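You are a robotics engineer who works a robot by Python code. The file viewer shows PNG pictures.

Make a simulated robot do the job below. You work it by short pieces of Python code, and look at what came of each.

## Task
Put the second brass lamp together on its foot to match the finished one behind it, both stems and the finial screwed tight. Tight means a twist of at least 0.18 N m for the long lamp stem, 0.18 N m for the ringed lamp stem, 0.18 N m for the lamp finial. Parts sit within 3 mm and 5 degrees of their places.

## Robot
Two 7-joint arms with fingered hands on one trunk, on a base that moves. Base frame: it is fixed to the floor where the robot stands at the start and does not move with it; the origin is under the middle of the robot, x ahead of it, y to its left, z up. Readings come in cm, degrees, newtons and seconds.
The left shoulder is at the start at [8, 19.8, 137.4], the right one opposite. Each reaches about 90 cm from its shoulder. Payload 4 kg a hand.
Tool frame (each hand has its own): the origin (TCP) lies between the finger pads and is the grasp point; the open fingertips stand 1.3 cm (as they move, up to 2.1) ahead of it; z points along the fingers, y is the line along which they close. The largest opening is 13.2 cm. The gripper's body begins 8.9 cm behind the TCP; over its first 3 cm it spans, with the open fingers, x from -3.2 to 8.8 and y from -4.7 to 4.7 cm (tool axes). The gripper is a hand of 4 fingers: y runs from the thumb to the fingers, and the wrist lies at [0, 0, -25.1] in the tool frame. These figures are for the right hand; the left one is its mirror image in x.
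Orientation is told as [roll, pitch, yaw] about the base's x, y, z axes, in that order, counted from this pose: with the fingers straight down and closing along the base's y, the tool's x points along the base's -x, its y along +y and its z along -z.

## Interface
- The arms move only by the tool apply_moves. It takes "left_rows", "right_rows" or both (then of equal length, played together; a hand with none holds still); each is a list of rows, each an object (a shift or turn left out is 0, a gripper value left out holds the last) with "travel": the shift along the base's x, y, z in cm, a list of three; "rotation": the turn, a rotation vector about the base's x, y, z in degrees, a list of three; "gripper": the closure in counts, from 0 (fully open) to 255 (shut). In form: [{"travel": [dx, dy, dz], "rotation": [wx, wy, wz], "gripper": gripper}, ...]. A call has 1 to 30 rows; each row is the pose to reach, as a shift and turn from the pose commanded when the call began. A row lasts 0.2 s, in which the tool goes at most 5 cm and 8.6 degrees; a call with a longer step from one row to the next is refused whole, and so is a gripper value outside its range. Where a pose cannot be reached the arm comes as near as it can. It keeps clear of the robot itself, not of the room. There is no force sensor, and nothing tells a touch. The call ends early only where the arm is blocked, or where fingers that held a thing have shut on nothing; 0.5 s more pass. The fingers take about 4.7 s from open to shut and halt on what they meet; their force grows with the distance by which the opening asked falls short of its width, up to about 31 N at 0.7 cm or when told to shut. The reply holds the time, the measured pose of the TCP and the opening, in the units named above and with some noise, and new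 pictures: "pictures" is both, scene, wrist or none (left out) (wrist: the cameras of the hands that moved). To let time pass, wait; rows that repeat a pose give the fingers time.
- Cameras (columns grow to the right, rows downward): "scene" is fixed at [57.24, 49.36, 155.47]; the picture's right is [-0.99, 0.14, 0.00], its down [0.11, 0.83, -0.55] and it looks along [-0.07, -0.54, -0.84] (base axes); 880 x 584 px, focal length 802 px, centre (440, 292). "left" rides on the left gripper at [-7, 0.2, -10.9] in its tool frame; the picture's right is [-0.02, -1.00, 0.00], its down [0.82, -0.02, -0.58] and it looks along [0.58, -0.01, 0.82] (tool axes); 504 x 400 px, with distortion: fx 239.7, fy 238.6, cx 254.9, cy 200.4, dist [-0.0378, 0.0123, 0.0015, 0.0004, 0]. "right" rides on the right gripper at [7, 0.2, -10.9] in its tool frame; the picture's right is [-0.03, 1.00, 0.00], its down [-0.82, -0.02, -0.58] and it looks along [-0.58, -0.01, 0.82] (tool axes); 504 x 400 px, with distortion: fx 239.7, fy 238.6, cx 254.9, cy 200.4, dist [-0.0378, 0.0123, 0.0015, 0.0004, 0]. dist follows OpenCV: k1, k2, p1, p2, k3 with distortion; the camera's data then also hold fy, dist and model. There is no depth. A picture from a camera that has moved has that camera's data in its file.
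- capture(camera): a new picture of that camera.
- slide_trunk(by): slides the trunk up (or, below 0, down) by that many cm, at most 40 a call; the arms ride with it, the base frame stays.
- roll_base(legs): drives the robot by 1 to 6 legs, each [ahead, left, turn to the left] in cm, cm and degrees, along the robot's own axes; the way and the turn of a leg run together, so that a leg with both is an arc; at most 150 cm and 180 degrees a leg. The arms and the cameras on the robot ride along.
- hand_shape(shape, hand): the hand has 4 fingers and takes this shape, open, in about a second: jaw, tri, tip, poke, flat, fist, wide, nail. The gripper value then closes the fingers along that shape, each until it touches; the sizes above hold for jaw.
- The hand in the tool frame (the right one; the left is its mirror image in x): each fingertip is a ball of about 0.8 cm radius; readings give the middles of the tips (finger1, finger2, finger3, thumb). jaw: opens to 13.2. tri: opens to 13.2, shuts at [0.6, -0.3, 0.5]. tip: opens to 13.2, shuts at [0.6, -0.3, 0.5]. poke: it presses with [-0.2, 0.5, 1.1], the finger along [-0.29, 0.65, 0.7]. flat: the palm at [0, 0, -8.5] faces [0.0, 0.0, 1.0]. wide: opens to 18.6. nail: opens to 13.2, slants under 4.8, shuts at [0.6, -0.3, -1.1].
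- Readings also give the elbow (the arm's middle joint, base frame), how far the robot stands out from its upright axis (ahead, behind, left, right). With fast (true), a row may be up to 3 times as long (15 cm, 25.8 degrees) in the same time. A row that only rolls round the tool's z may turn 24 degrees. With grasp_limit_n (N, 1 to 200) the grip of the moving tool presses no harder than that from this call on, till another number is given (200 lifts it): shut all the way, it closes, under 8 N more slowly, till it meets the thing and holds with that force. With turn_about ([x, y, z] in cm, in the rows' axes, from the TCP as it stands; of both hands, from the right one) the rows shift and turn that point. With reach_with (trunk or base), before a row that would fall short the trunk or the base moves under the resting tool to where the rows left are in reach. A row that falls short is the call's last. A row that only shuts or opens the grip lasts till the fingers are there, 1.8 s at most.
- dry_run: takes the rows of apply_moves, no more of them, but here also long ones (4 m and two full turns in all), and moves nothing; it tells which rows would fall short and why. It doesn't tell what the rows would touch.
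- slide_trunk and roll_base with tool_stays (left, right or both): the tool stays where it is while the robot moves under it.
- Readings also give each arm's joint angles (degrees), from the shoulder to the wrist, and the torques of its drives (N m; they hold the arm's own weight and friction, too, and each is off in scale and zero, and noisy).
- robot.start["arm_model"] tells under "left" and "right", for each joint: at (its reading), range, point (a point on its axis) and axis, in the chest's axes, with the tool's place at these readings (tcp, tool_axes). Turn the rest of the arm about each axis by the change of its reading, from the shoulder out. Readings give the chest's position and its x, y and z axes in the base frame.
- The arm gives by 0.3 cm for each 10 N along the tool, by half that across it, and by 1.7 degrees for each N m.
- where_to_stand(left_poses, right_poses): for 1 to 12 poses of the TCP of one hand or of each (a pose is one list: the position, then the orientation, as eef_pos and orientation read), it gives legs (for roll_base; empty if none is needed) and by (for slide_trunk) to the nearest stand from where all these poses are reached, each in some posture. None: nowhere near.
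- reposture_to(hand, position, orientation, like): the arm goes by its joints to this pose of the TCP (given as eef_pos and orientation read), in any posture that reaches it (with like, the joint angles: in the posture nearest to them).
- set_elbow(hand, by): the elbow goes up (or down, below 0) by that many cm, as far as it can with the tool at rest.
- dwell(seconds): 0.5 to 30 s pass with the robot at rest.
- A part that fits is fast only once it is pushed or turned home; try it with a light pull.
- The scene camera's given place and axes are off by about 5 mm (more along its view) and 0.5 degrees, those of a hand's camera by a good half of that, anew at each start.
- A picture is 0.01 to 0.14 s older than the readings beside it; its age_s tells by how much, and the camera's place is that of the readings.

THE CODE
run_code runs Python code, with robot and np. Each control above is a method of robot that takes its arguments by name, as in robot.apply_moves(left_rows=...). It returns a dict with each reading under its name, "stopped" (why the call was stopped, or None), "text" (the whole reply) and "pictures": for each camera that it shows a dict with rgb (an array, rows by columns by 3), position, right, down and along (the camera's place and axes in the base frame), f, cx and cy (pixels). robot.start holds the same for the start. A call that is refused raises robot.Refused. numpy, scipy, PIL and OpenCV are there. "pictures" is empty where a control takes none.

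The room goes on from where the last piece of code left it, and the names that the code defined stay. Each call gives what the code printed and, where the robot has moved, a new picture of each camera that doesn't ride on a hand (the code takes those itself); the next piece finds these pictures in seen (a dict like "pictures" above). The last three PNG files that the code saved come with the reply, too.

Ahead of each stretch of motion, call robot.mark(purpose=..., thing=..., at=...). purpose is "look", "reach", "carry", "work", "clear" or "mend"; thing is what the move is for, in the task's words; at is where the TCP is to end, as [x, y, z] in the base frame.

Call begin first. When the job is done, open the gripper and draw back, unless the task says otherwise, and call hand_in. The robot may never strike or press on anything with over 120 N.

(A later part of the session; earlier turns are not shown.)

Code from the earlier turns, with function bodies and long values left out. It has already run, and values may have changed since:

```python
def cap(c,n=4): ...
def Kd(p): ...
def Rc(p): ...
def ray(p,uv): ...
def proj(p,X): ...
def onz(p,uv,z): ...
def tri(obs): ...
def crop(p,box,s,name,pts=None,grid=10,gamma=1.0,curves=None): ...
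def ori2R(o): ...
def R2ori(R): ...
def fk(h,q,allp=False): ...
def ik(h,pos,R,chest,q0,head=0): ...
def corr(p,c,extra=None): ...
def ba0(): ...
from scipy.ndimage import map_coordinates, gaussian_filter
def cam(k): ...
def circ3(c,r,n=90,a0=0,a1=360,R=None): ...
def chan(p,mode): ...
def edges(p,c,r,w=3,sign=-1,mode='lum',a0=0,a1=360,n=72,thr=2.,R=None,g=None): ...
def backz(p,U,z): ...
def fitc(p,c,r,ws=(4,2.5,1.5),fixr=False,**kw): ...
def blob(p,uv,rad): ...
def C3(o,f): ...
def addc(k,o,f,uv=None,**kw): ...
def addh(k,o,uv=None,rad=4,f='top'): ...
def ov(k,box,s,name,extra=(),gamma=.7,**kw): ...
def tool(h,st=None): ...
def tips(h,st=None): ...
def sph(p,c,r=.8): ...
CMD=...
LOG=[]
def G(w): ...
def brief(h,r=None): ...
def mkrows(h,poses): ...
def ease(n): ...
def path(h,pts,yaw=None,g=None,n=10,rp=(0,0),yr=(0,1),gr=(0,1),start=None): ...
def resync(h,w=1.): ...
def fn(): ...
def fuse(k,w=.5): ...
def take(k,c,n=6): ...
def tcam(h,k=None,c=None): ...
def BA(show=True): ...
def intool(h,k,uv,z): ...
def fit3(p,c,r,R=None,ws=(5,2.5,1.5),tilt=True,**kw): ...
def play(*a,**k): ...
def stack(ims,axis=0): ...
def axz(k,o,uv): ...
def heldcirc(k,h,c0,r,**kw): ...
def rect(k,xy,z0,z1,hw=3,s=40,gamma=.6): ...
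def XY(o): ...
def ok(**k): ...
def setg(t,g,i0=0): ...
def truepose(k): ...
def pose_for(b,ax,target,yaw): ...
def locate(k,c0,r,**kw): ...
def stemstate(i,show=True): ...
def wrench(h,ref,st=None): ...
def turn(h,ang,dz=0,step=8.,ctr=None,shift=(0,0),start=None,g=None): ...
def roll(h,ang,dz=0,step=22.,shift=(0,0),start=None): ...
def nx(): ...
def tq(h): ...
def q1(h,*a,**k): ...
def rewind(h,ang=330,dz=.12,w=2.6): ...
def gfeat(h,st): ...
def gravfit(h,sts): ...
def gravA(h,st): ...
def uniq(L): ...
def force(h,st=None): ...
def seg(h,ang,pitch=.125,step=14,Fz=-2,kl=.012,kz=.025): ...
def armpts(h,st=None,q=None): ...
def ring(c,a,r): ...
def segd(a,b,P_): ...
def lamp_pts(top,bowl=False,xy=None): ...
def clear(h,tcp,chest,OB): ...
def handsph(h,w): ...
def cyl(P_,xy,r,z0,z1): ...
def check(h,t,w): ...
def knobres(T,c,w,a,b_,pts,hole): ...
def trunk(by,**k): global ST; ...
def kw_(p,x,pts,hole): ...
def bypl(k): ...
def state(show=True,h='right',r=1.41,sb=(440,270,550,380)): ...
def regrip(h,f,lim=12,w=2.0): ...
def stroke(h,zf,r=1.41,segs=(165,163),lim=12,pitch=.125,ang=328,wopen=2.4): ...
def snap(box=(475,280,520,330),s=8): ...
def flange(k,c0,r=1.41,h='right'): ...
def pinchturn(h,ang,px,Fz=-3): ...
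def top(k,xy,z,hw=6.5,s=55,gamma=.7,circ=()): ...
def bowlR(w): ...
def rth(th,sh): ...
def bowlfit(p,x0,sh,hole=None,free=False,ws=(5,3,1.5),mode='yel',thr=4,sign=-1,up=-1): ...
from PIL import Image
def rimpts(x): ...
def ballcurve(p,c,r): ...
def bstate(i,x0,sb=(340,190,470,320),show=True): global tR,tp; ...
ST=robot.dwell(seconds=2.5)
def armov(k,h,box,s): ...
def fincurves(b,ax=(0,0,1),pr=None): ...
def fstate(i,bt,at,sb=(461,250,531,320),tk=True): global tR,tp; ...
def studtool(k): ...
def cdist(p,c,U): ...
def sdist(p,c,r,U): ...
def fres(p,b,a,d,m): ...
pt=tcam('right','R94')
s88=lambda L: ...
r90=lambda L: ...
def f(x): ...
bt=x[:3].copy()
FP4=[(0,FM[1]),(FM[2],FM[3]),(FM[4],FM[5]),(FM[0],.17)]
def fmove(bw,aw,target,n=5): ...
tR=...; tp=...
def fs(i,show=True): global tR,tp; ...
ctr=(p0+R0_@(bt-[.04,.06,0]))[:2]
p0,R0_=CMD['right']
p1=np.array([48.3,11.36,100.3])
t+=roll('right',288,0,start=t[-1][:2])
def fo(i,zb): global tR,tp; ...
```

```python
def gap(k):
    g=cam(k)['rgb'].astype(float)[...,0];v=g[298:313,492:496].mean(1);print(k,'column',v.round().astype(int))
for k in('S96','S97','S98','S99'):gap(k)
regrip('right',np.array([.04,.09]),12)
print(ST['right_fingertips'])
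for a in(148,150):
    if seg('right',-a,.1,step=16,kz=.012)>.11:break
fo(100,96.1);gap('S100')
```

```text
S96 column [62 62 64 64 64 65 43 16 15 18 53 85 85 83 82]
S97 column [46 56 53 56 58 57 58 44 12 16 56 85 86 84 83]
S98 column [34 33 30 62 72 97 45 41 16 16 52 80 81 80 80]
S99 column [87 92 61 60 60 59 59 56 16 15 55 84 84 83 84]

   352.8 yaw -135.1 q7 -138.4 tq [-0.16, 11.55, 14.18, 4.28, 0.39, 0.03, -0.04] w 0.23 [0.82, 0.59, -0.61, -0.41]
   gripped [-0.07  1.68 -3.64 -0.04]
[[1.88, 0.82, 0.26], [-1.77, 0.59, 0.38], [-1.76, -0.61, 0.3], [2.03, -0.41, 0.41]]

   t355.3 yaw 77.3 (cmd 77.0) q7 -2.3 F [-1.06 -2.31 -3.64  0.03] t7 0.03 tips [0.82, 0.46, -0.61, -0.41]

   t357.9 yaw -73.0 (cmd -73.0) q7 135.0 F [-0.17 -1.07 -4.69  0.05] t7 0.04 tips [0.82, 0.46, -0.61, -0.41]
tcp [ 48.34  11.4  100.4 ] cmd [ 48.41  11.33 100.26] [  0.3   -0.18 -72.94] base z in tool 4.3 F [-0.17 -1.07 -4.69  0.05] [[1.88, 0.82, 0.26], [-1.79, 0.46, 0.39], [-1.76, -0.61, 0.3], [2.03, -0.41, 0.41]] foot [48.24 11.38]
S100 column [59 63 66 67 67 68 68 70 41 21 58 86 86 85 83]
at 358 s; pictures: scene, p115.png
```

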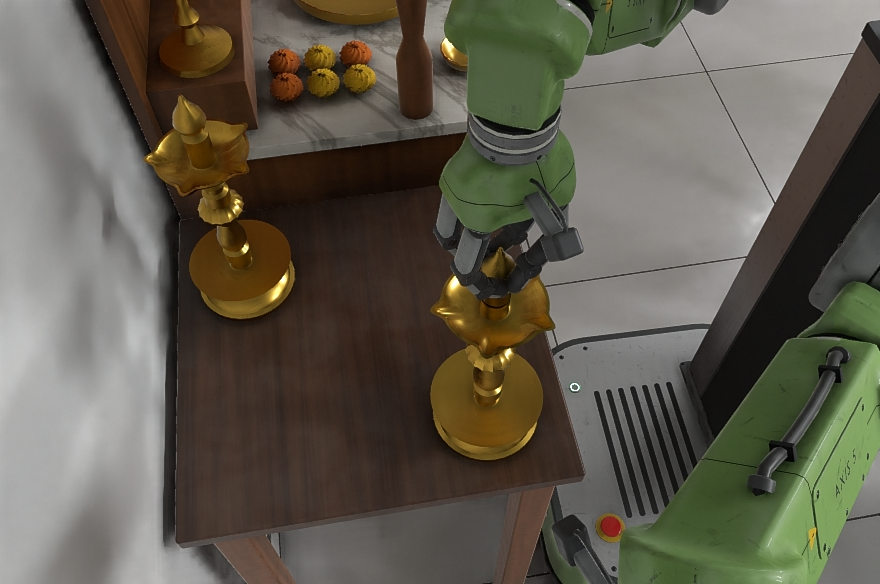

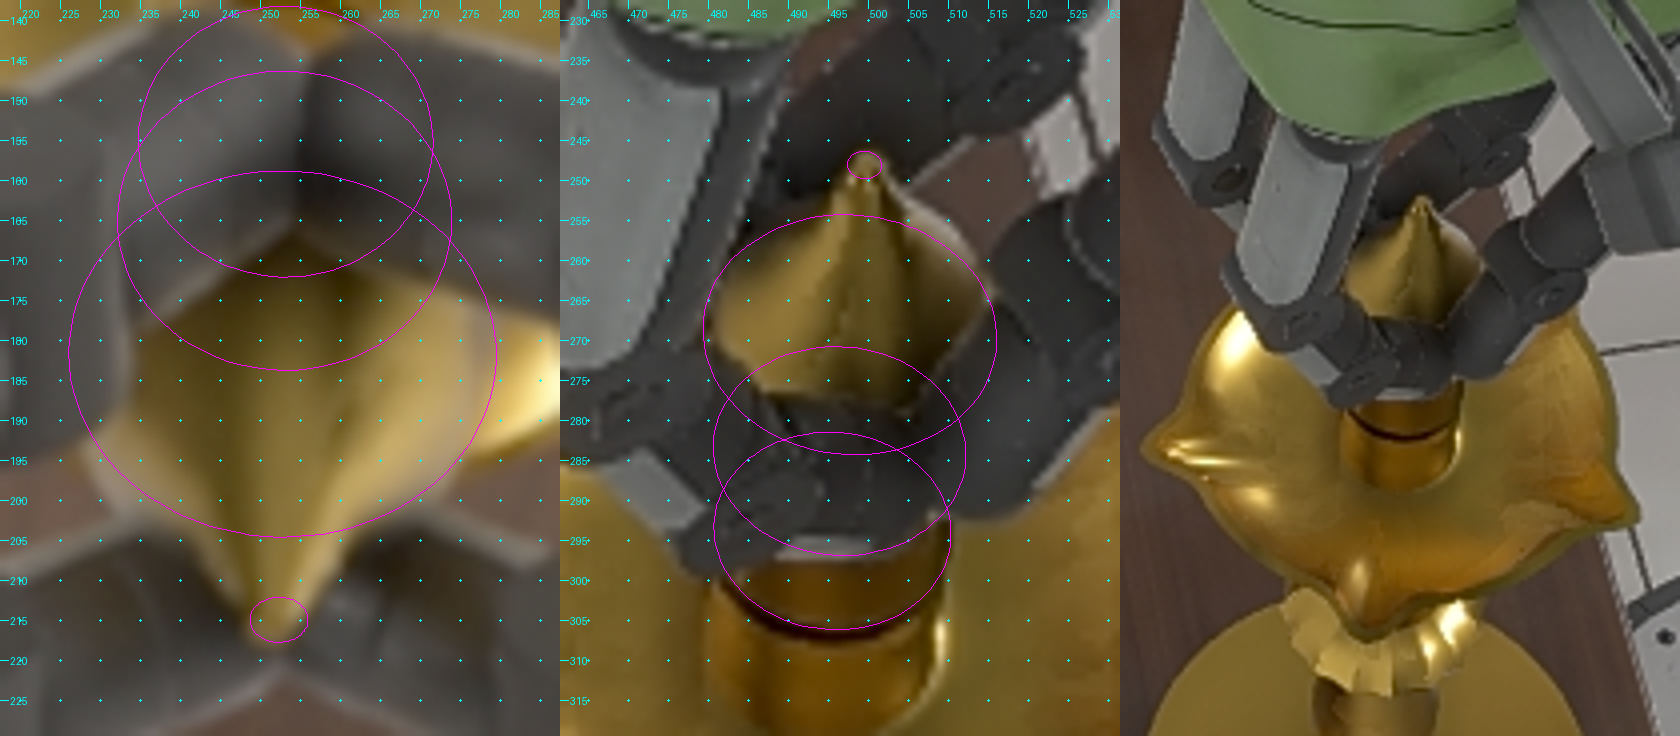

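```python
def fstroke(back,dz,segs,lim=12):
    h='right';p,R_=CMD[h];t=[(p,R_,G(2.5))]+roll(h,back,dz,shift=np.array([48.41,11.35])-p[:2]);t+=[(t[-1][0],t[-1][1],255)]
    q1(h,right=t,grasp_limit_n=lim);print('  gripped',force(h),ST['right_fingertips'])
    for a in segs:
        if seg(h,-a,.1,step=16,kz=.012,Fz=-1)>.11:return True
    return False
print(fstroke(311,-.28,(164,162)));fo(101,96.0);gap('S101')
```

```text
363.6 yaw -122.0 q7 -150.2 tq [0.43, 17.97, 20.5, 6.82, 0.01, -0.11, 0.08] w 0.58 [0.91, 0.89, -0.58, -0.76]
  gripped [0.82 0.75 8.37 0.08] [[1.8, 0.91, 0.22], [-1.79, 0.89, 0.38], [-1.78, -0.58, 0.44], [1.91, -0.76, 0.38]]

   t366.4 yaw 74.0 (cmd 74.0) q7 2.0 F [-1.19  0.59  8.64 -0.02] t7 -0.04 tips [0.82, 0.76, -0.66, -0.76]

   t369.2 yaw -88.2 (cmd -88.0) q7 153.4 F [1.29 1.43 7.55 0.05] t7 0.02 tips [0.82, 0.76, -0.66, -0.76]
False
tcp [48.25 11.28 99.41] cmd [48.41 11.33 99.66] [  0.1   -0.36 -88.2 ] base z in tool 3.41 F [1.29 1.43 7.55 0.05] [[1.8, 0.82, 0.42], [-1.78, 0.76, 0.38], [-1.81, -0.66, 0.36], [1.91, -0.76, 0.38]] foot [48.24 11.38]
S101 column [30 30 29 34 36 62 54 58 62 25 54 81 82 83 83]
at 369 s; pictures: scene, p116.png
```

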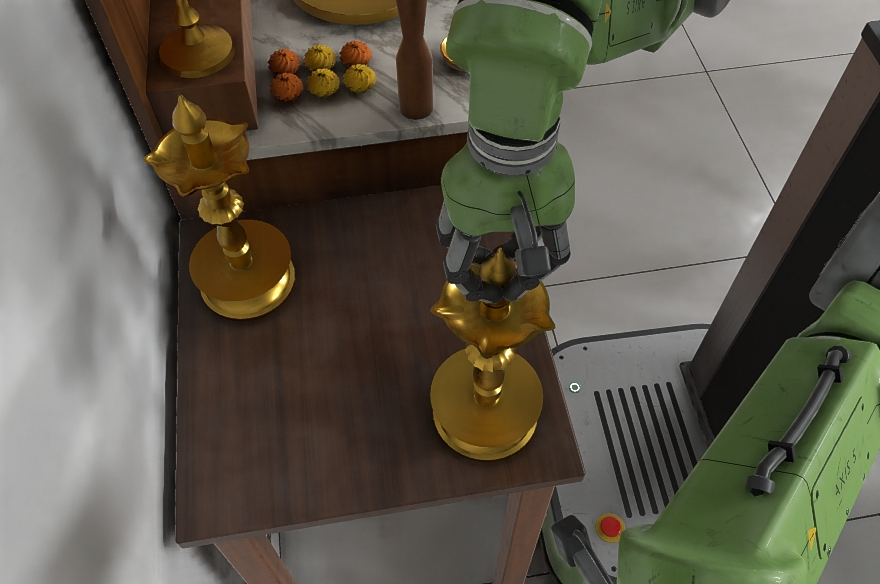

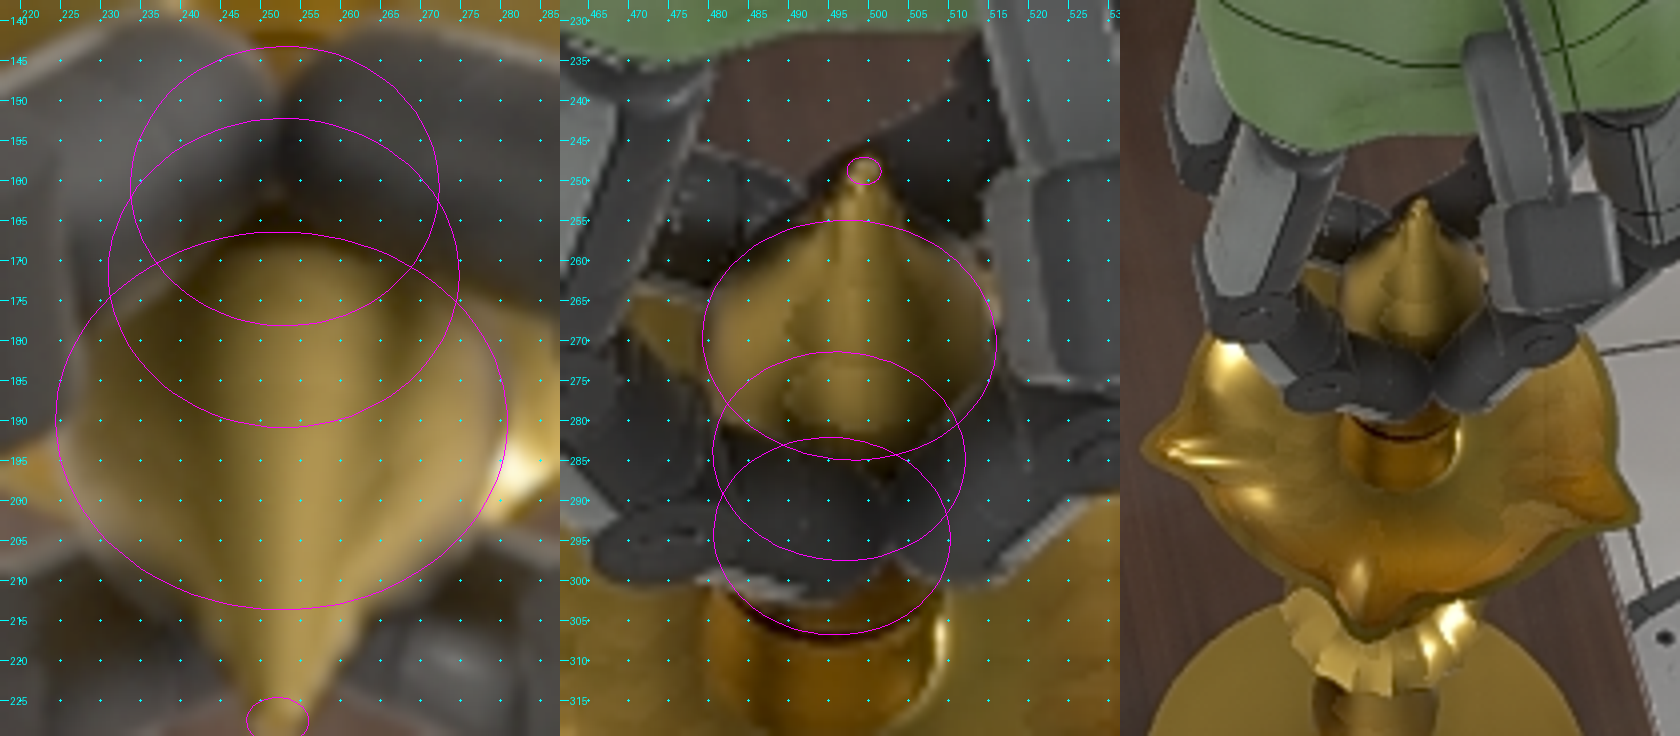

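```python
def fstroke(back,z,segs,lim=12):
    h='right';p,R_=CMD[h];t=[(p,R_,G(2.5))]+roll(h,back,z-p[2],shift=np.array([48.4,11.34])-p[:2]);t+=[(t[-1][0],t[-1][1],255)]
    q1(h,right=t,grasp_limit_n=lim);print('  gripped',force(h),ST['right_fingertips'])
    for a in segs:
        if seg(h,-a,.1,step=16,kz=0,Fz=-1)>.11:return True
    return False
print(fstroke(326,100.08,(164,162)));fo(102,95.9);gap('S102')
```

```text
375.1 yaw -122.1 q7 -146.8 tq [0.12, 12.17, 13.99, 4.16, 0.45, 0.03, -0.05] w 0.57 [0.61, 0.75, -0.66, -0.66]
  gripped [-0.09  1.85 -3.67 -0.04] [[1.83, 0.61, 0.34], [-1.8, 0.75, 0.29], [-1.81, -0.66, 0.36], [1.93, -0.66, 0.35]]

   t377.9 yaw 74.3 (cmd 74.0) q7 1.2 F [-0.19  1.99 -6.44  0.01] t7 0.0 tips [0.53, 0.64, -0.47, -0.66]

   t380.8 yaw -87.9 (cmd -88.0) q7 150.0 F [-1.79  0.14 -6.49  0.  ] t7 0.03 tips [0.53, 0.64, -0.47, -0.66]
False
tcp [ 48.21  11.42 100.24] cmd [48.4  11.29 99.99] [  0.38  -0.18 -87.9 ] base z in tool 4.34 F [-1.79  0.14 -6.49  0.  ] [[1.78, 0.53, 0.28], [-1.84, 0.64, 0.35], [-1.76, -0.47, 0.29], [1.93, -0.66, 0.35]] foot [48.24 11.39]
S102 column [50 54 56 57 58 60 61 62 65 49 57 83 82 82 83]
at 381 s; pictures: scene, p117.png
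```

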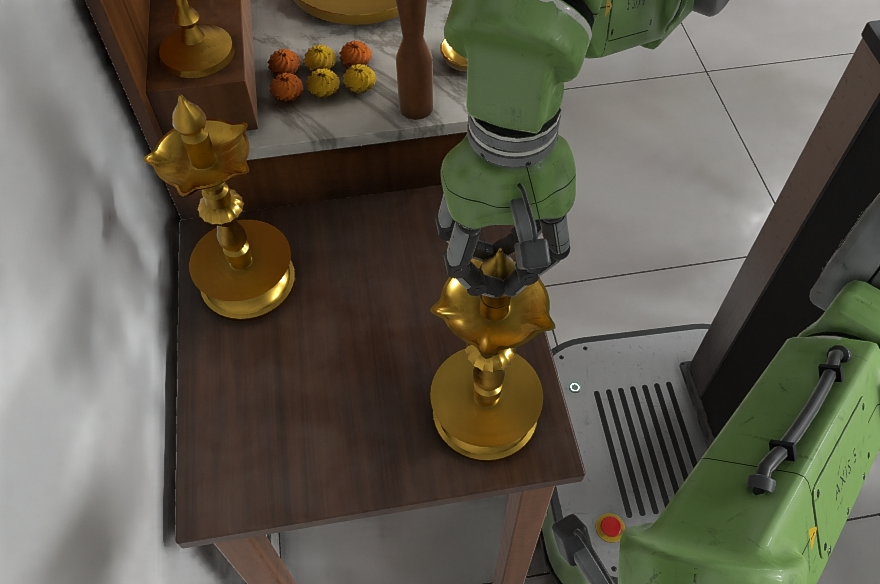

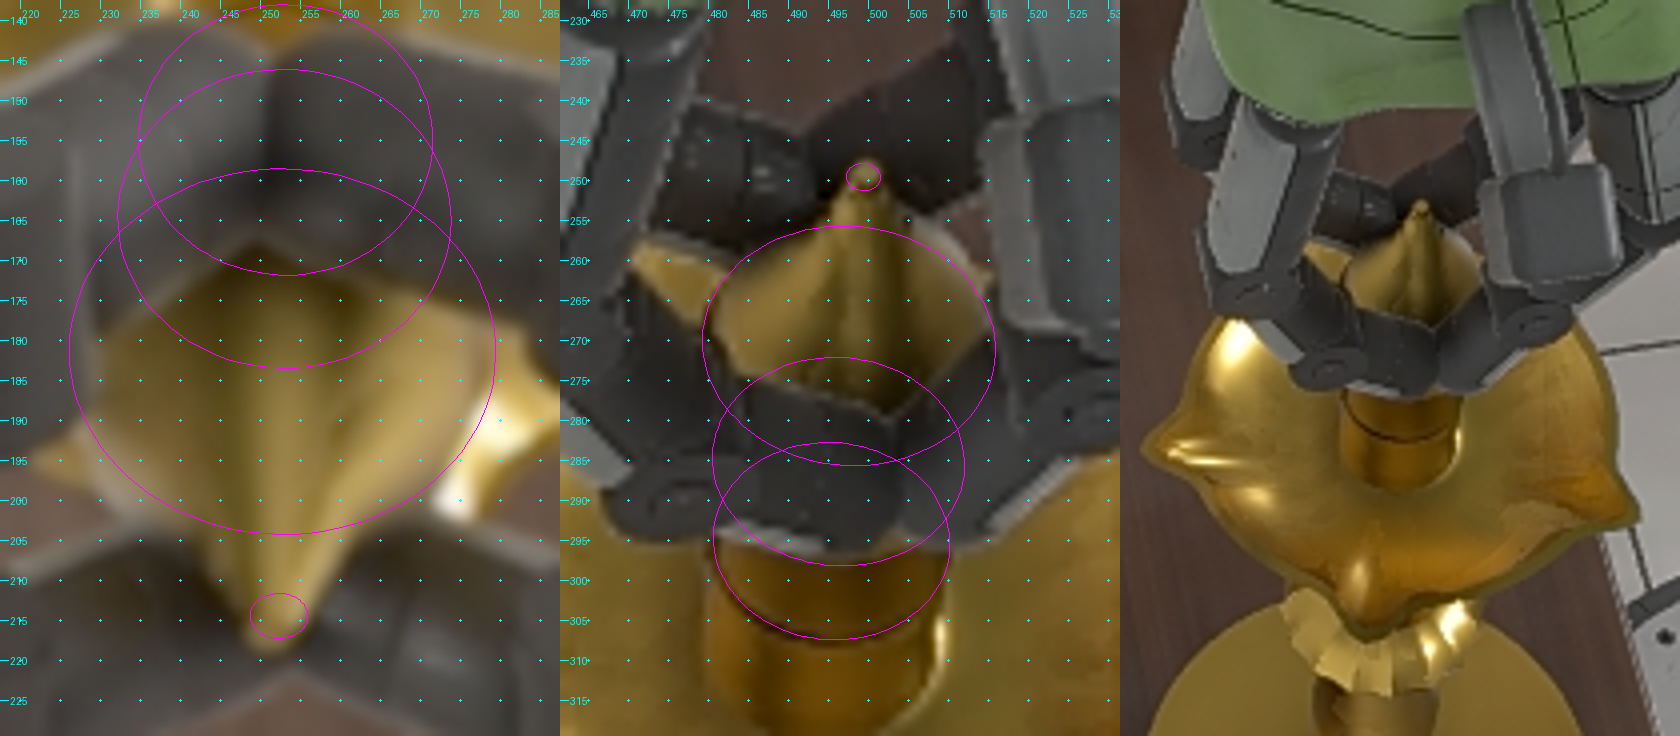

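```python
print(fstroke(326,99.82,(150,96,80)));fo(103,95.83);gap('S103')
```

```text
386.7 yaw -122.0 q7 -150.4 tq [-1.0, 18.35, 21.07, 6.82, 0.56, 0.4, 0.02] w 0.64 [0.61, 0.71, -0.78, -0.65]
  gripped [-1.69  1.53  9.81  0.02] [[1.82, 0.61, 0.36], [-1.79, 0.71, 0.33], [-1.76, -0.78, 0.38], [1.87, -0.65, 0.29]]

   t389.3 yaw 87.9 (cmd 88.0) q7 -13.2 F [ 2.25 -1.08 12.72  0.06] t7 0.04 tips [0.66, 0.71, -0.78, -0.65]

   t391.0 yaw -7.9 (cmd -8.0) q7 83.7 F [-0.17 -1.99 11.68  0.02] t7 0.0 tips [0.6, 0.71, -0.78, -0.7]

   t392.5 yaw -88.1 (cmd -88.0) q7 158.2 F [-0.41  3.06  9.1  -0.01] t7 -0.02 tips [0.69, 0.71, -0.78, -0.59]
False
tcp [48.24 11.36 99.41] cmd [48.4  11.36 99.73] [  0.31  -0.23 -88.16] base z in tool 3.58 F [-0.41  3.06  9.1  -0.01] [[1.81, 0.69, 0.35], [-1.79, 0.71, 0.33], [-1.76, -0.78, 0.38], [1.94, -0.59, 0.3]] foot [48.24 11.39]
S103 column [33 33 32 31 32 39 58 60 63 66 71 76 78 79 80]
at 393 s; pictures: scene, p118.png
```

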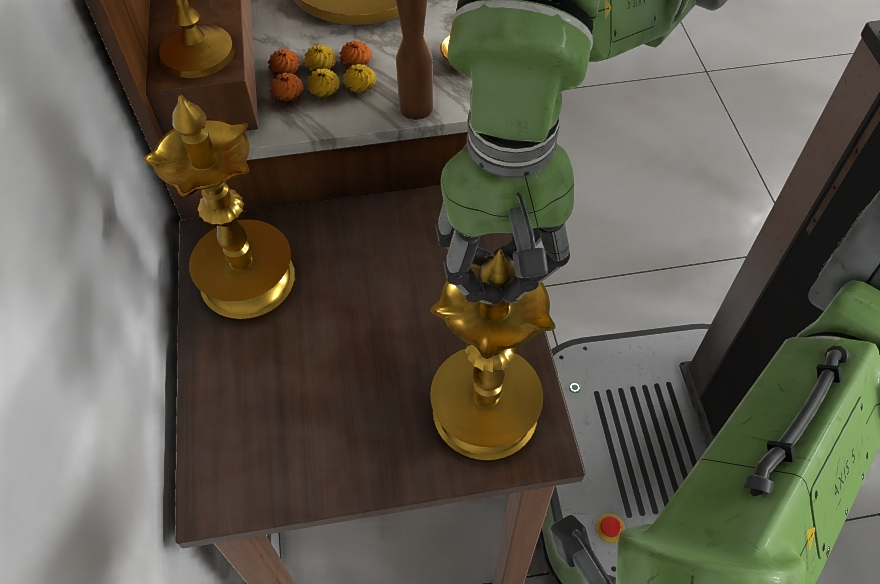

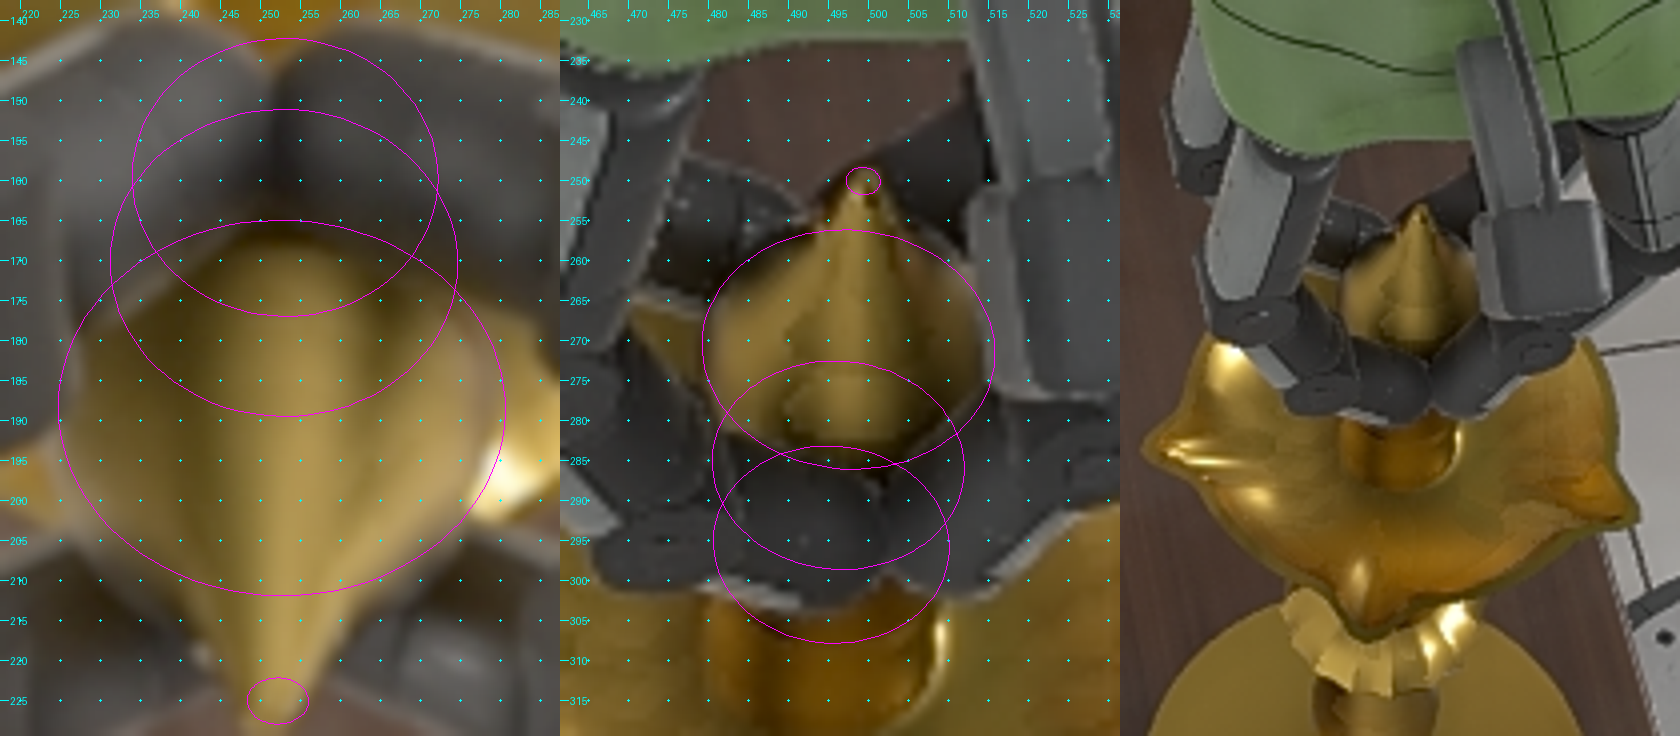

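```python
for l in uniq(LOG):
    F=force('right',l)
    if F[3]>.1: print(l['time_s'],l['right_orientation'][2],F,l['right_joint torques'][6])
fstroke(220,99.77,(),lim=13)
T_=seg('right',-30,.1,step=12,kz=0)
for i in range(4):
    if T_>.1:break
    T_=seg('right',-25,.1,step=12,kz=0)
fo(104,95.8)
```

```text
139.9 -87.4 [ 0.47  6.31 -3.7   0.39] 0.39
250.9 127.3 [-0.14 -1.24 -6.12  0.12] 0.12
251.7 115.7 [  0.43   0.1  -11.43   0.14] 0.14
253.6 91.4 [ -1.78   1.31 -12.1    0.17] 0.19
255.2 79.7 [ -1.77   1.01 -11.6    0.12] 0.12
256.3 67.4 [ -1.62   7.05 -18.41   0.18] 0.2
257.3 55.4 [ -0.77   1.96 -10.22   0.11] 0.13
266.6 47.6 [ 1.    2.73 -2.32  0.11] 0.1
267.7 39.6 [ 1.13  1.01 -2.2   0.22] 0.23
268.8 31.6 [ 2.15 -0.14 -0.32  0.19] 0.19
269.9 23.6 [3.96 1.19 0.04 0.24] 0.22
271.0 15.8 [ 4.05 -0.87  0.93  0.28] 0.27
272.1 5.7 [ 5.89 -6.04  1.92  0.14] 0.13

   398.7 yaw 131.9 q7 -45.8 tq [2.23, 16.2, 18.15, 5.83, -0.9, -0.31, 0.02] w 0.79 [1.08, 0.91, -0.74, -1.1]
  gripped [ 1.33 -4.41  6.55  0.03] [[1.81, 1.08, 0.32], [-1.79, 0.91, 0.39], [-1.79, -0.74, 0.48], [1.84, -1.1, 0.3]]

   t400.0 yaw 101.9 (cmd 102.0) q7 -19.0 F [1.63 1.47 8.   0.05] t7 0.05 tips [1.08, 0.84, -0.74, -1.1]

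   t401.3 yaw 77.4 (cmd 77.0) q7 2.9 F [-0.09 -2.87  9.2   0.14] t7 0.13 tips [1.08, 0.84, -0.74, -1.1]
tcp [48.24 11.47 99.71] cmd [48.36 11.38 99.75] [ 0.4  -0.08 77.35] base z in tool 3.91 F [-0.09 -2.87  9.2   0.14] [[1.81, 1.08, 0.32], [-1.85, 0.84, 0.45], [-1.79, -0.74, 0.48], [1.84, -1.1, 0.3]] foot [48.24 11.38]
at 401 s; pictures: scene, p119.png
```

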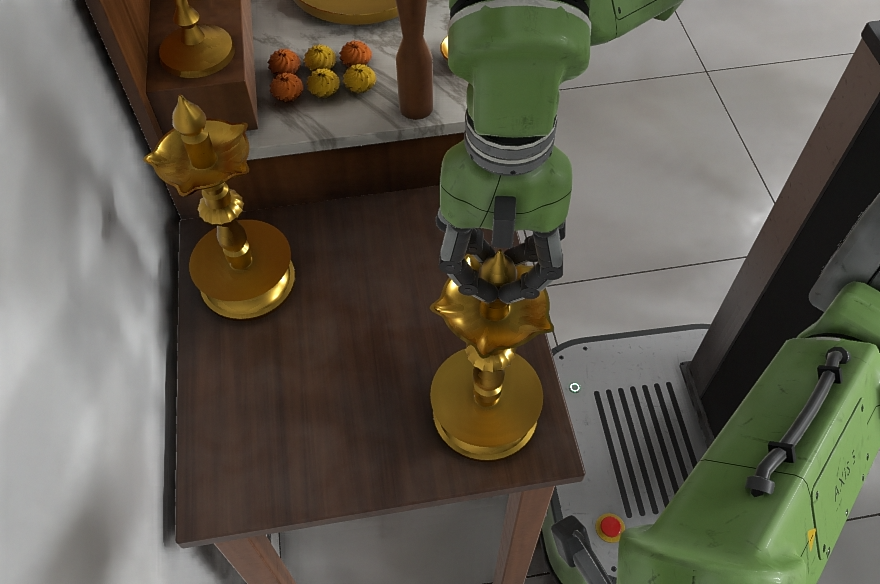

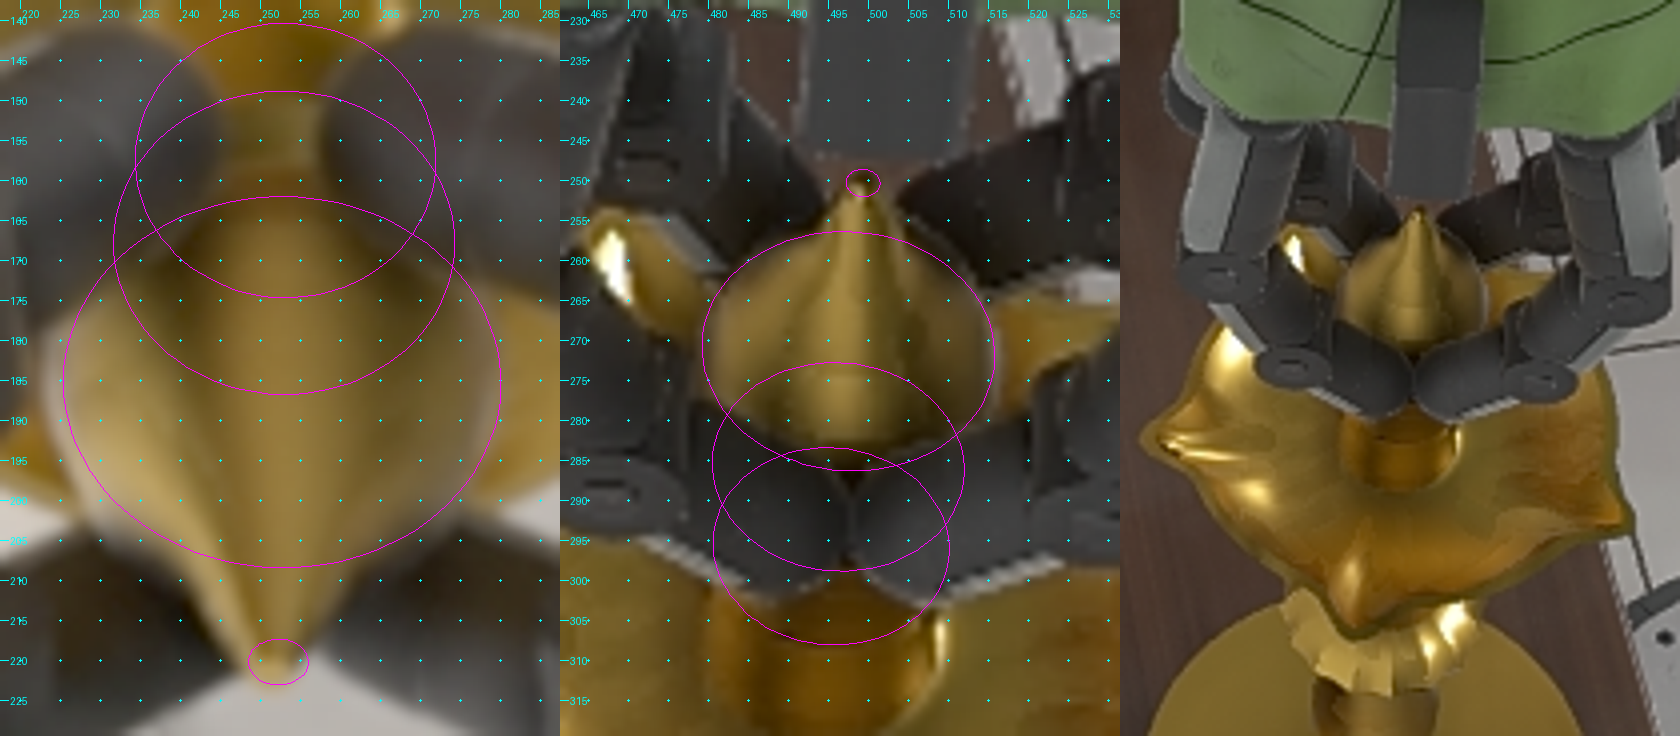

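```python
def dif(a,b,box,s,gain=4):
    A=cam(a)['rgb'].astype(float);B=cam(b)['rgb'].astype(float);B*=A[400:520,200:400].mean()/B[400:520,200:400].mean();return crop(np.clip(128+gain*(B-A),0,255),box,s,None,grid=0)
bx=(422,290,562,470)
stack([ov('S103',bx,4,None,grid=0,gamma=.8),ov('S104',bx,4,None,grid=0,gamma=.8),dif('S103','S104',bx,4,3)],1)
bx=(460,340,520,385)
stack([Image.fromarray(np.concatenate([np.array(ov(k,bx,12,None,grid=5,gamma=.9)) for k in ks],1)) for ks in(('S99','S102'),('S103','S104'))],0)
```

```text
at 401 s; pictures: p120.png, p121.png
```

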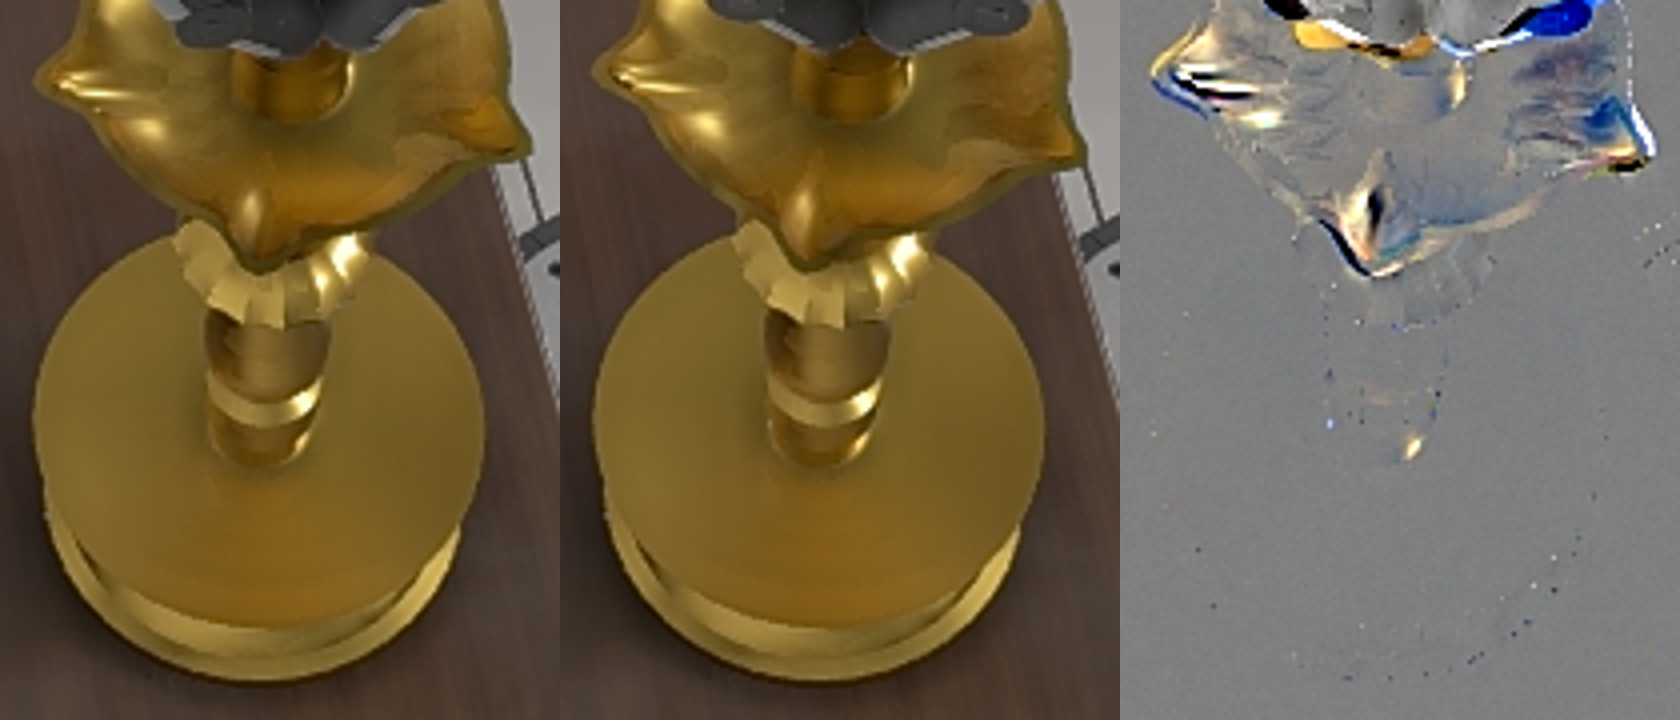

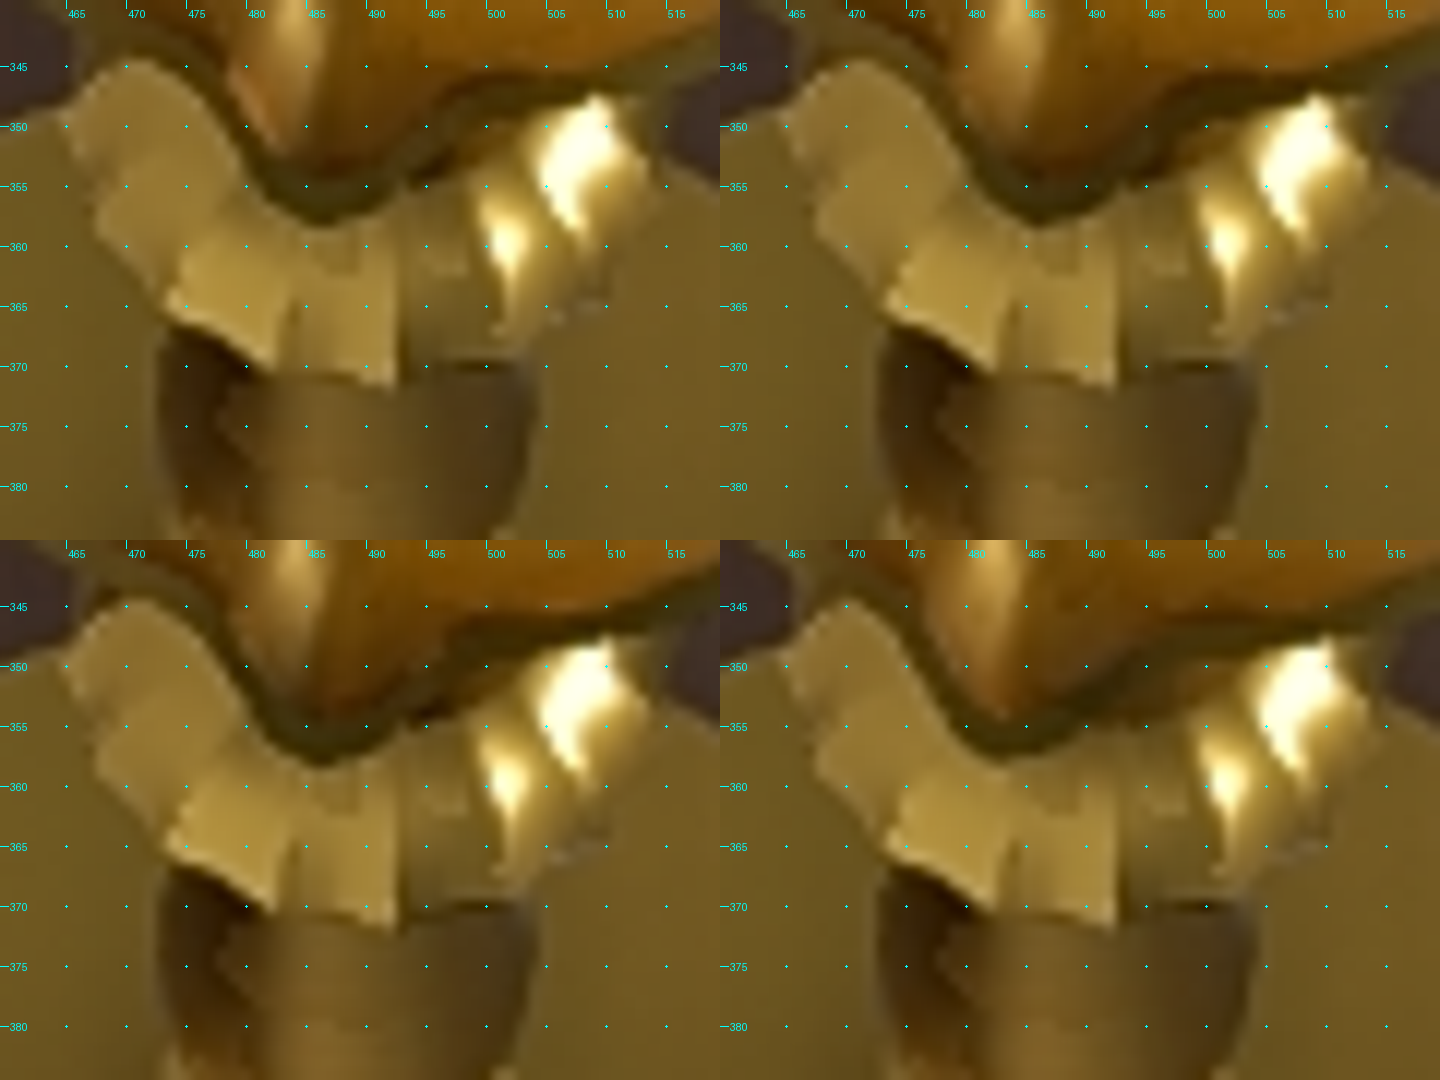

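```python
def polar(k,c=(48.22,11.44,94.85)):
    p=cam(k);a=np.radians(np.arange(-30,175,.25));r=np.arange(4.9,5.8,.05);A,Rr=np.meshgrid(a,r);U=proj(p,np.c_[c[0]+(Rr*np.cos(A)).ravel(),c[1]+(Rr*np.sin(A)).ravel(),np.full(A.size,c[2])])
    g=p['rgb'].astype(float);y=(g[...,1]-g[...,2])/(g.sum(2)+20);return map_coordinates(y,[U[:,1],U[:,0]],order=1).reshape(A.shape),np.degrees(a)
def spout(k):
    P_,a=polar(k);o=[]
    for c in(0,144):
        m=np.abs(a-c+3)<22;w=np.clip((P_[2:,m]-.08)/.08,0,1).sum(0);o.append(round(float((w*a[m]).sum()/w.sum()-c),1))
    return o
print([(k,spout(k)) for k in('S87','S99','S103','S104')])
T_=seg('right',-8,.1,step=6,kz=0,kl=.008);take('S105','scene');print(spout('S105'))
```

```text
[('S87', [0.8, -0.2]), ('S99', [0.9, 0.0]), ('S103', [1.0, -0.0]), ('S104', [-1.6, -2.7])]

   t402.3 yaw 69.2 (cmd 69.0) q7 9.8 F [0.12 0.72 7.47 0.13] t7 0.12 tips [0.98, 0.84, -0.74, -1.1]
[-1.6, -2.9]
at 402 s; pictures: scene
```

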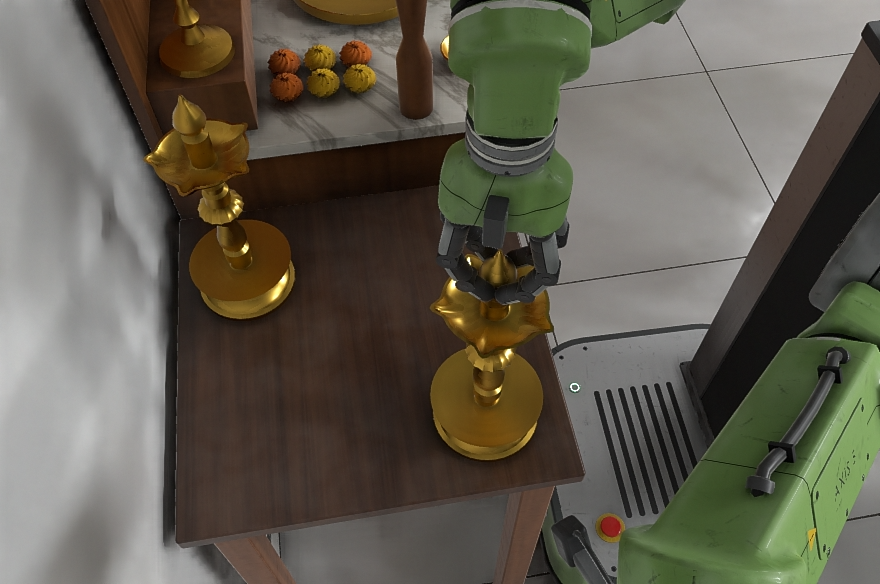

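```python
for i in range(3):
    T_=seg('right',-10,.1,step=6,kz=0,kl=.008);take(f'S{106+i}','scene');print(spout(f'S{106+i}'),ST['right_fingertips'])
    if T_>.33 or spout(f'S{106+i}')[0]<-3:break
fo(110,95.8)
```

```text
t403.3 yaw 59.5 (cmd 59.0) q7 18.4 F [ 0.56 -0.23  8.79  0.17] t7 0.16 tips [0.98, 0.87, -0.58, -1.1]
[-1.7, -3.1] [[1.8, 0.98, 0.39], [-1.81, 0.87, 0.45], [-1.79, -0.58, 0.43], [1.84, -1.1, 0.3]]

   t404.1 yaw 49.8 (cmd 49.0) q7 26.6 F [ 0.09  0.25 11.85  0.2 ] t7 0.19 tips [0.91, 0.89, -0.5, -1.1]
[-1.9, -3.1] [[1.83, 0.91, 0.3], [-1.77, 0.89, 0.46], [-1.77, -0.5, 0.37], [1.84, -1.1, 0.3]]

   t405.0 yaw 39.8 (cmd 39.0) q7 35.4 F [ 0.77  0.11 12.01  0.29] t7 0.28 tips [0.86, 0.89, -0.5, -1.1]
[-2.1, -3.3] [[1.72, 0.86, 0.21], [-1.77, 0.89, 0.46], [-1.77, -0.5, 0.37], [1.84, -1.1, 0.3]]
tcp [48.19 11.44 99.55] cmd [48.36 11.39 99.74] [ 0.15  0.27 39.76] base z in tool 3.75 F [ 0.77  0.11 12.01  0.29] [[1.72, 0.86, 0.21], [-1.77, 0.89, 0.46], [-1.77, -0.5, 0.37], [1.84, -1.1, 0.3]] foot [48.24 11.38]
at 405 s; pictures: scene, p122.png
```

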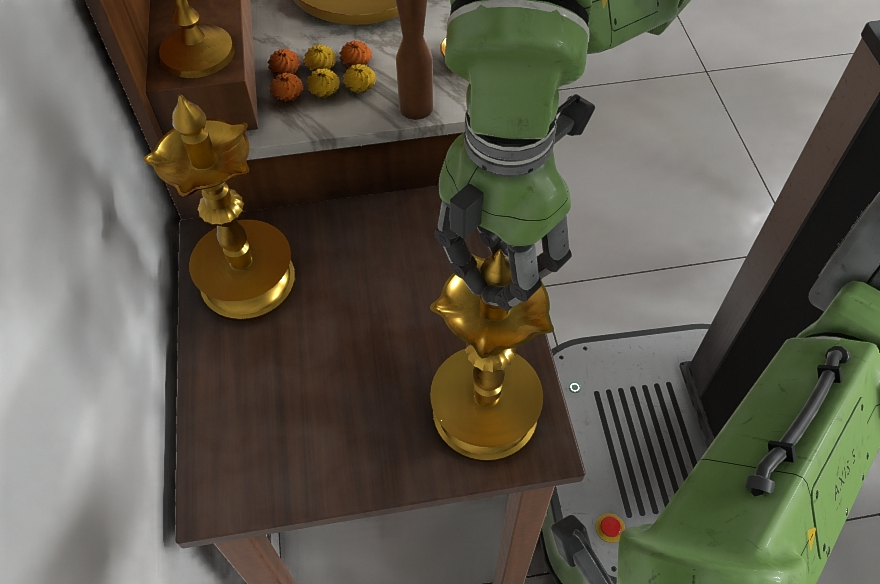

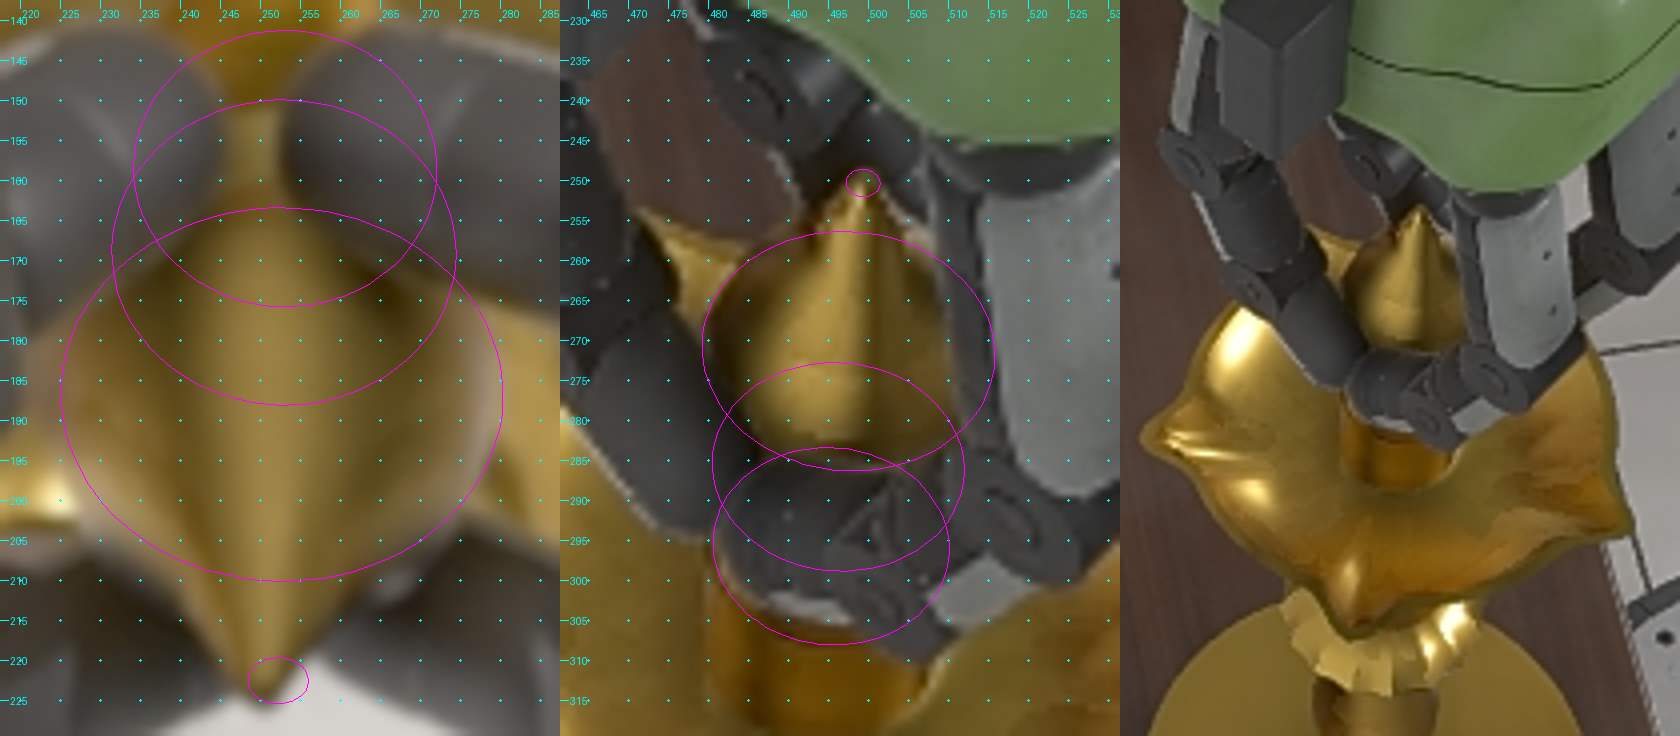

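```python
T_=seg('right',-7,0,step=6,kz=0,kl=.008);take('S111','scene');print(spout('S111'),ST['right_fingertips'])
bx=(422,290,562,470)
stack([ov('S111',bx,4,None,grid=0,gamma=.8),dif('S104','S111',bx,4,3)],1)
```

```text
t405.9 yaw 32.8 (cmd 32.0) q7 43.5 F [-0.72  1.05 13.25  0.32] t7 0.3 tips [0.86, 0.89, -0.5, -1.01]
[-4.4, -4.8] [[1.72, 0.86, 0.21], [-1.77, 0.89, 0.46], [-1.77, -0.5, 0.37], [1.86, -1.01, 0.41]]
at 406 s; pictures: scene, p123.png
```

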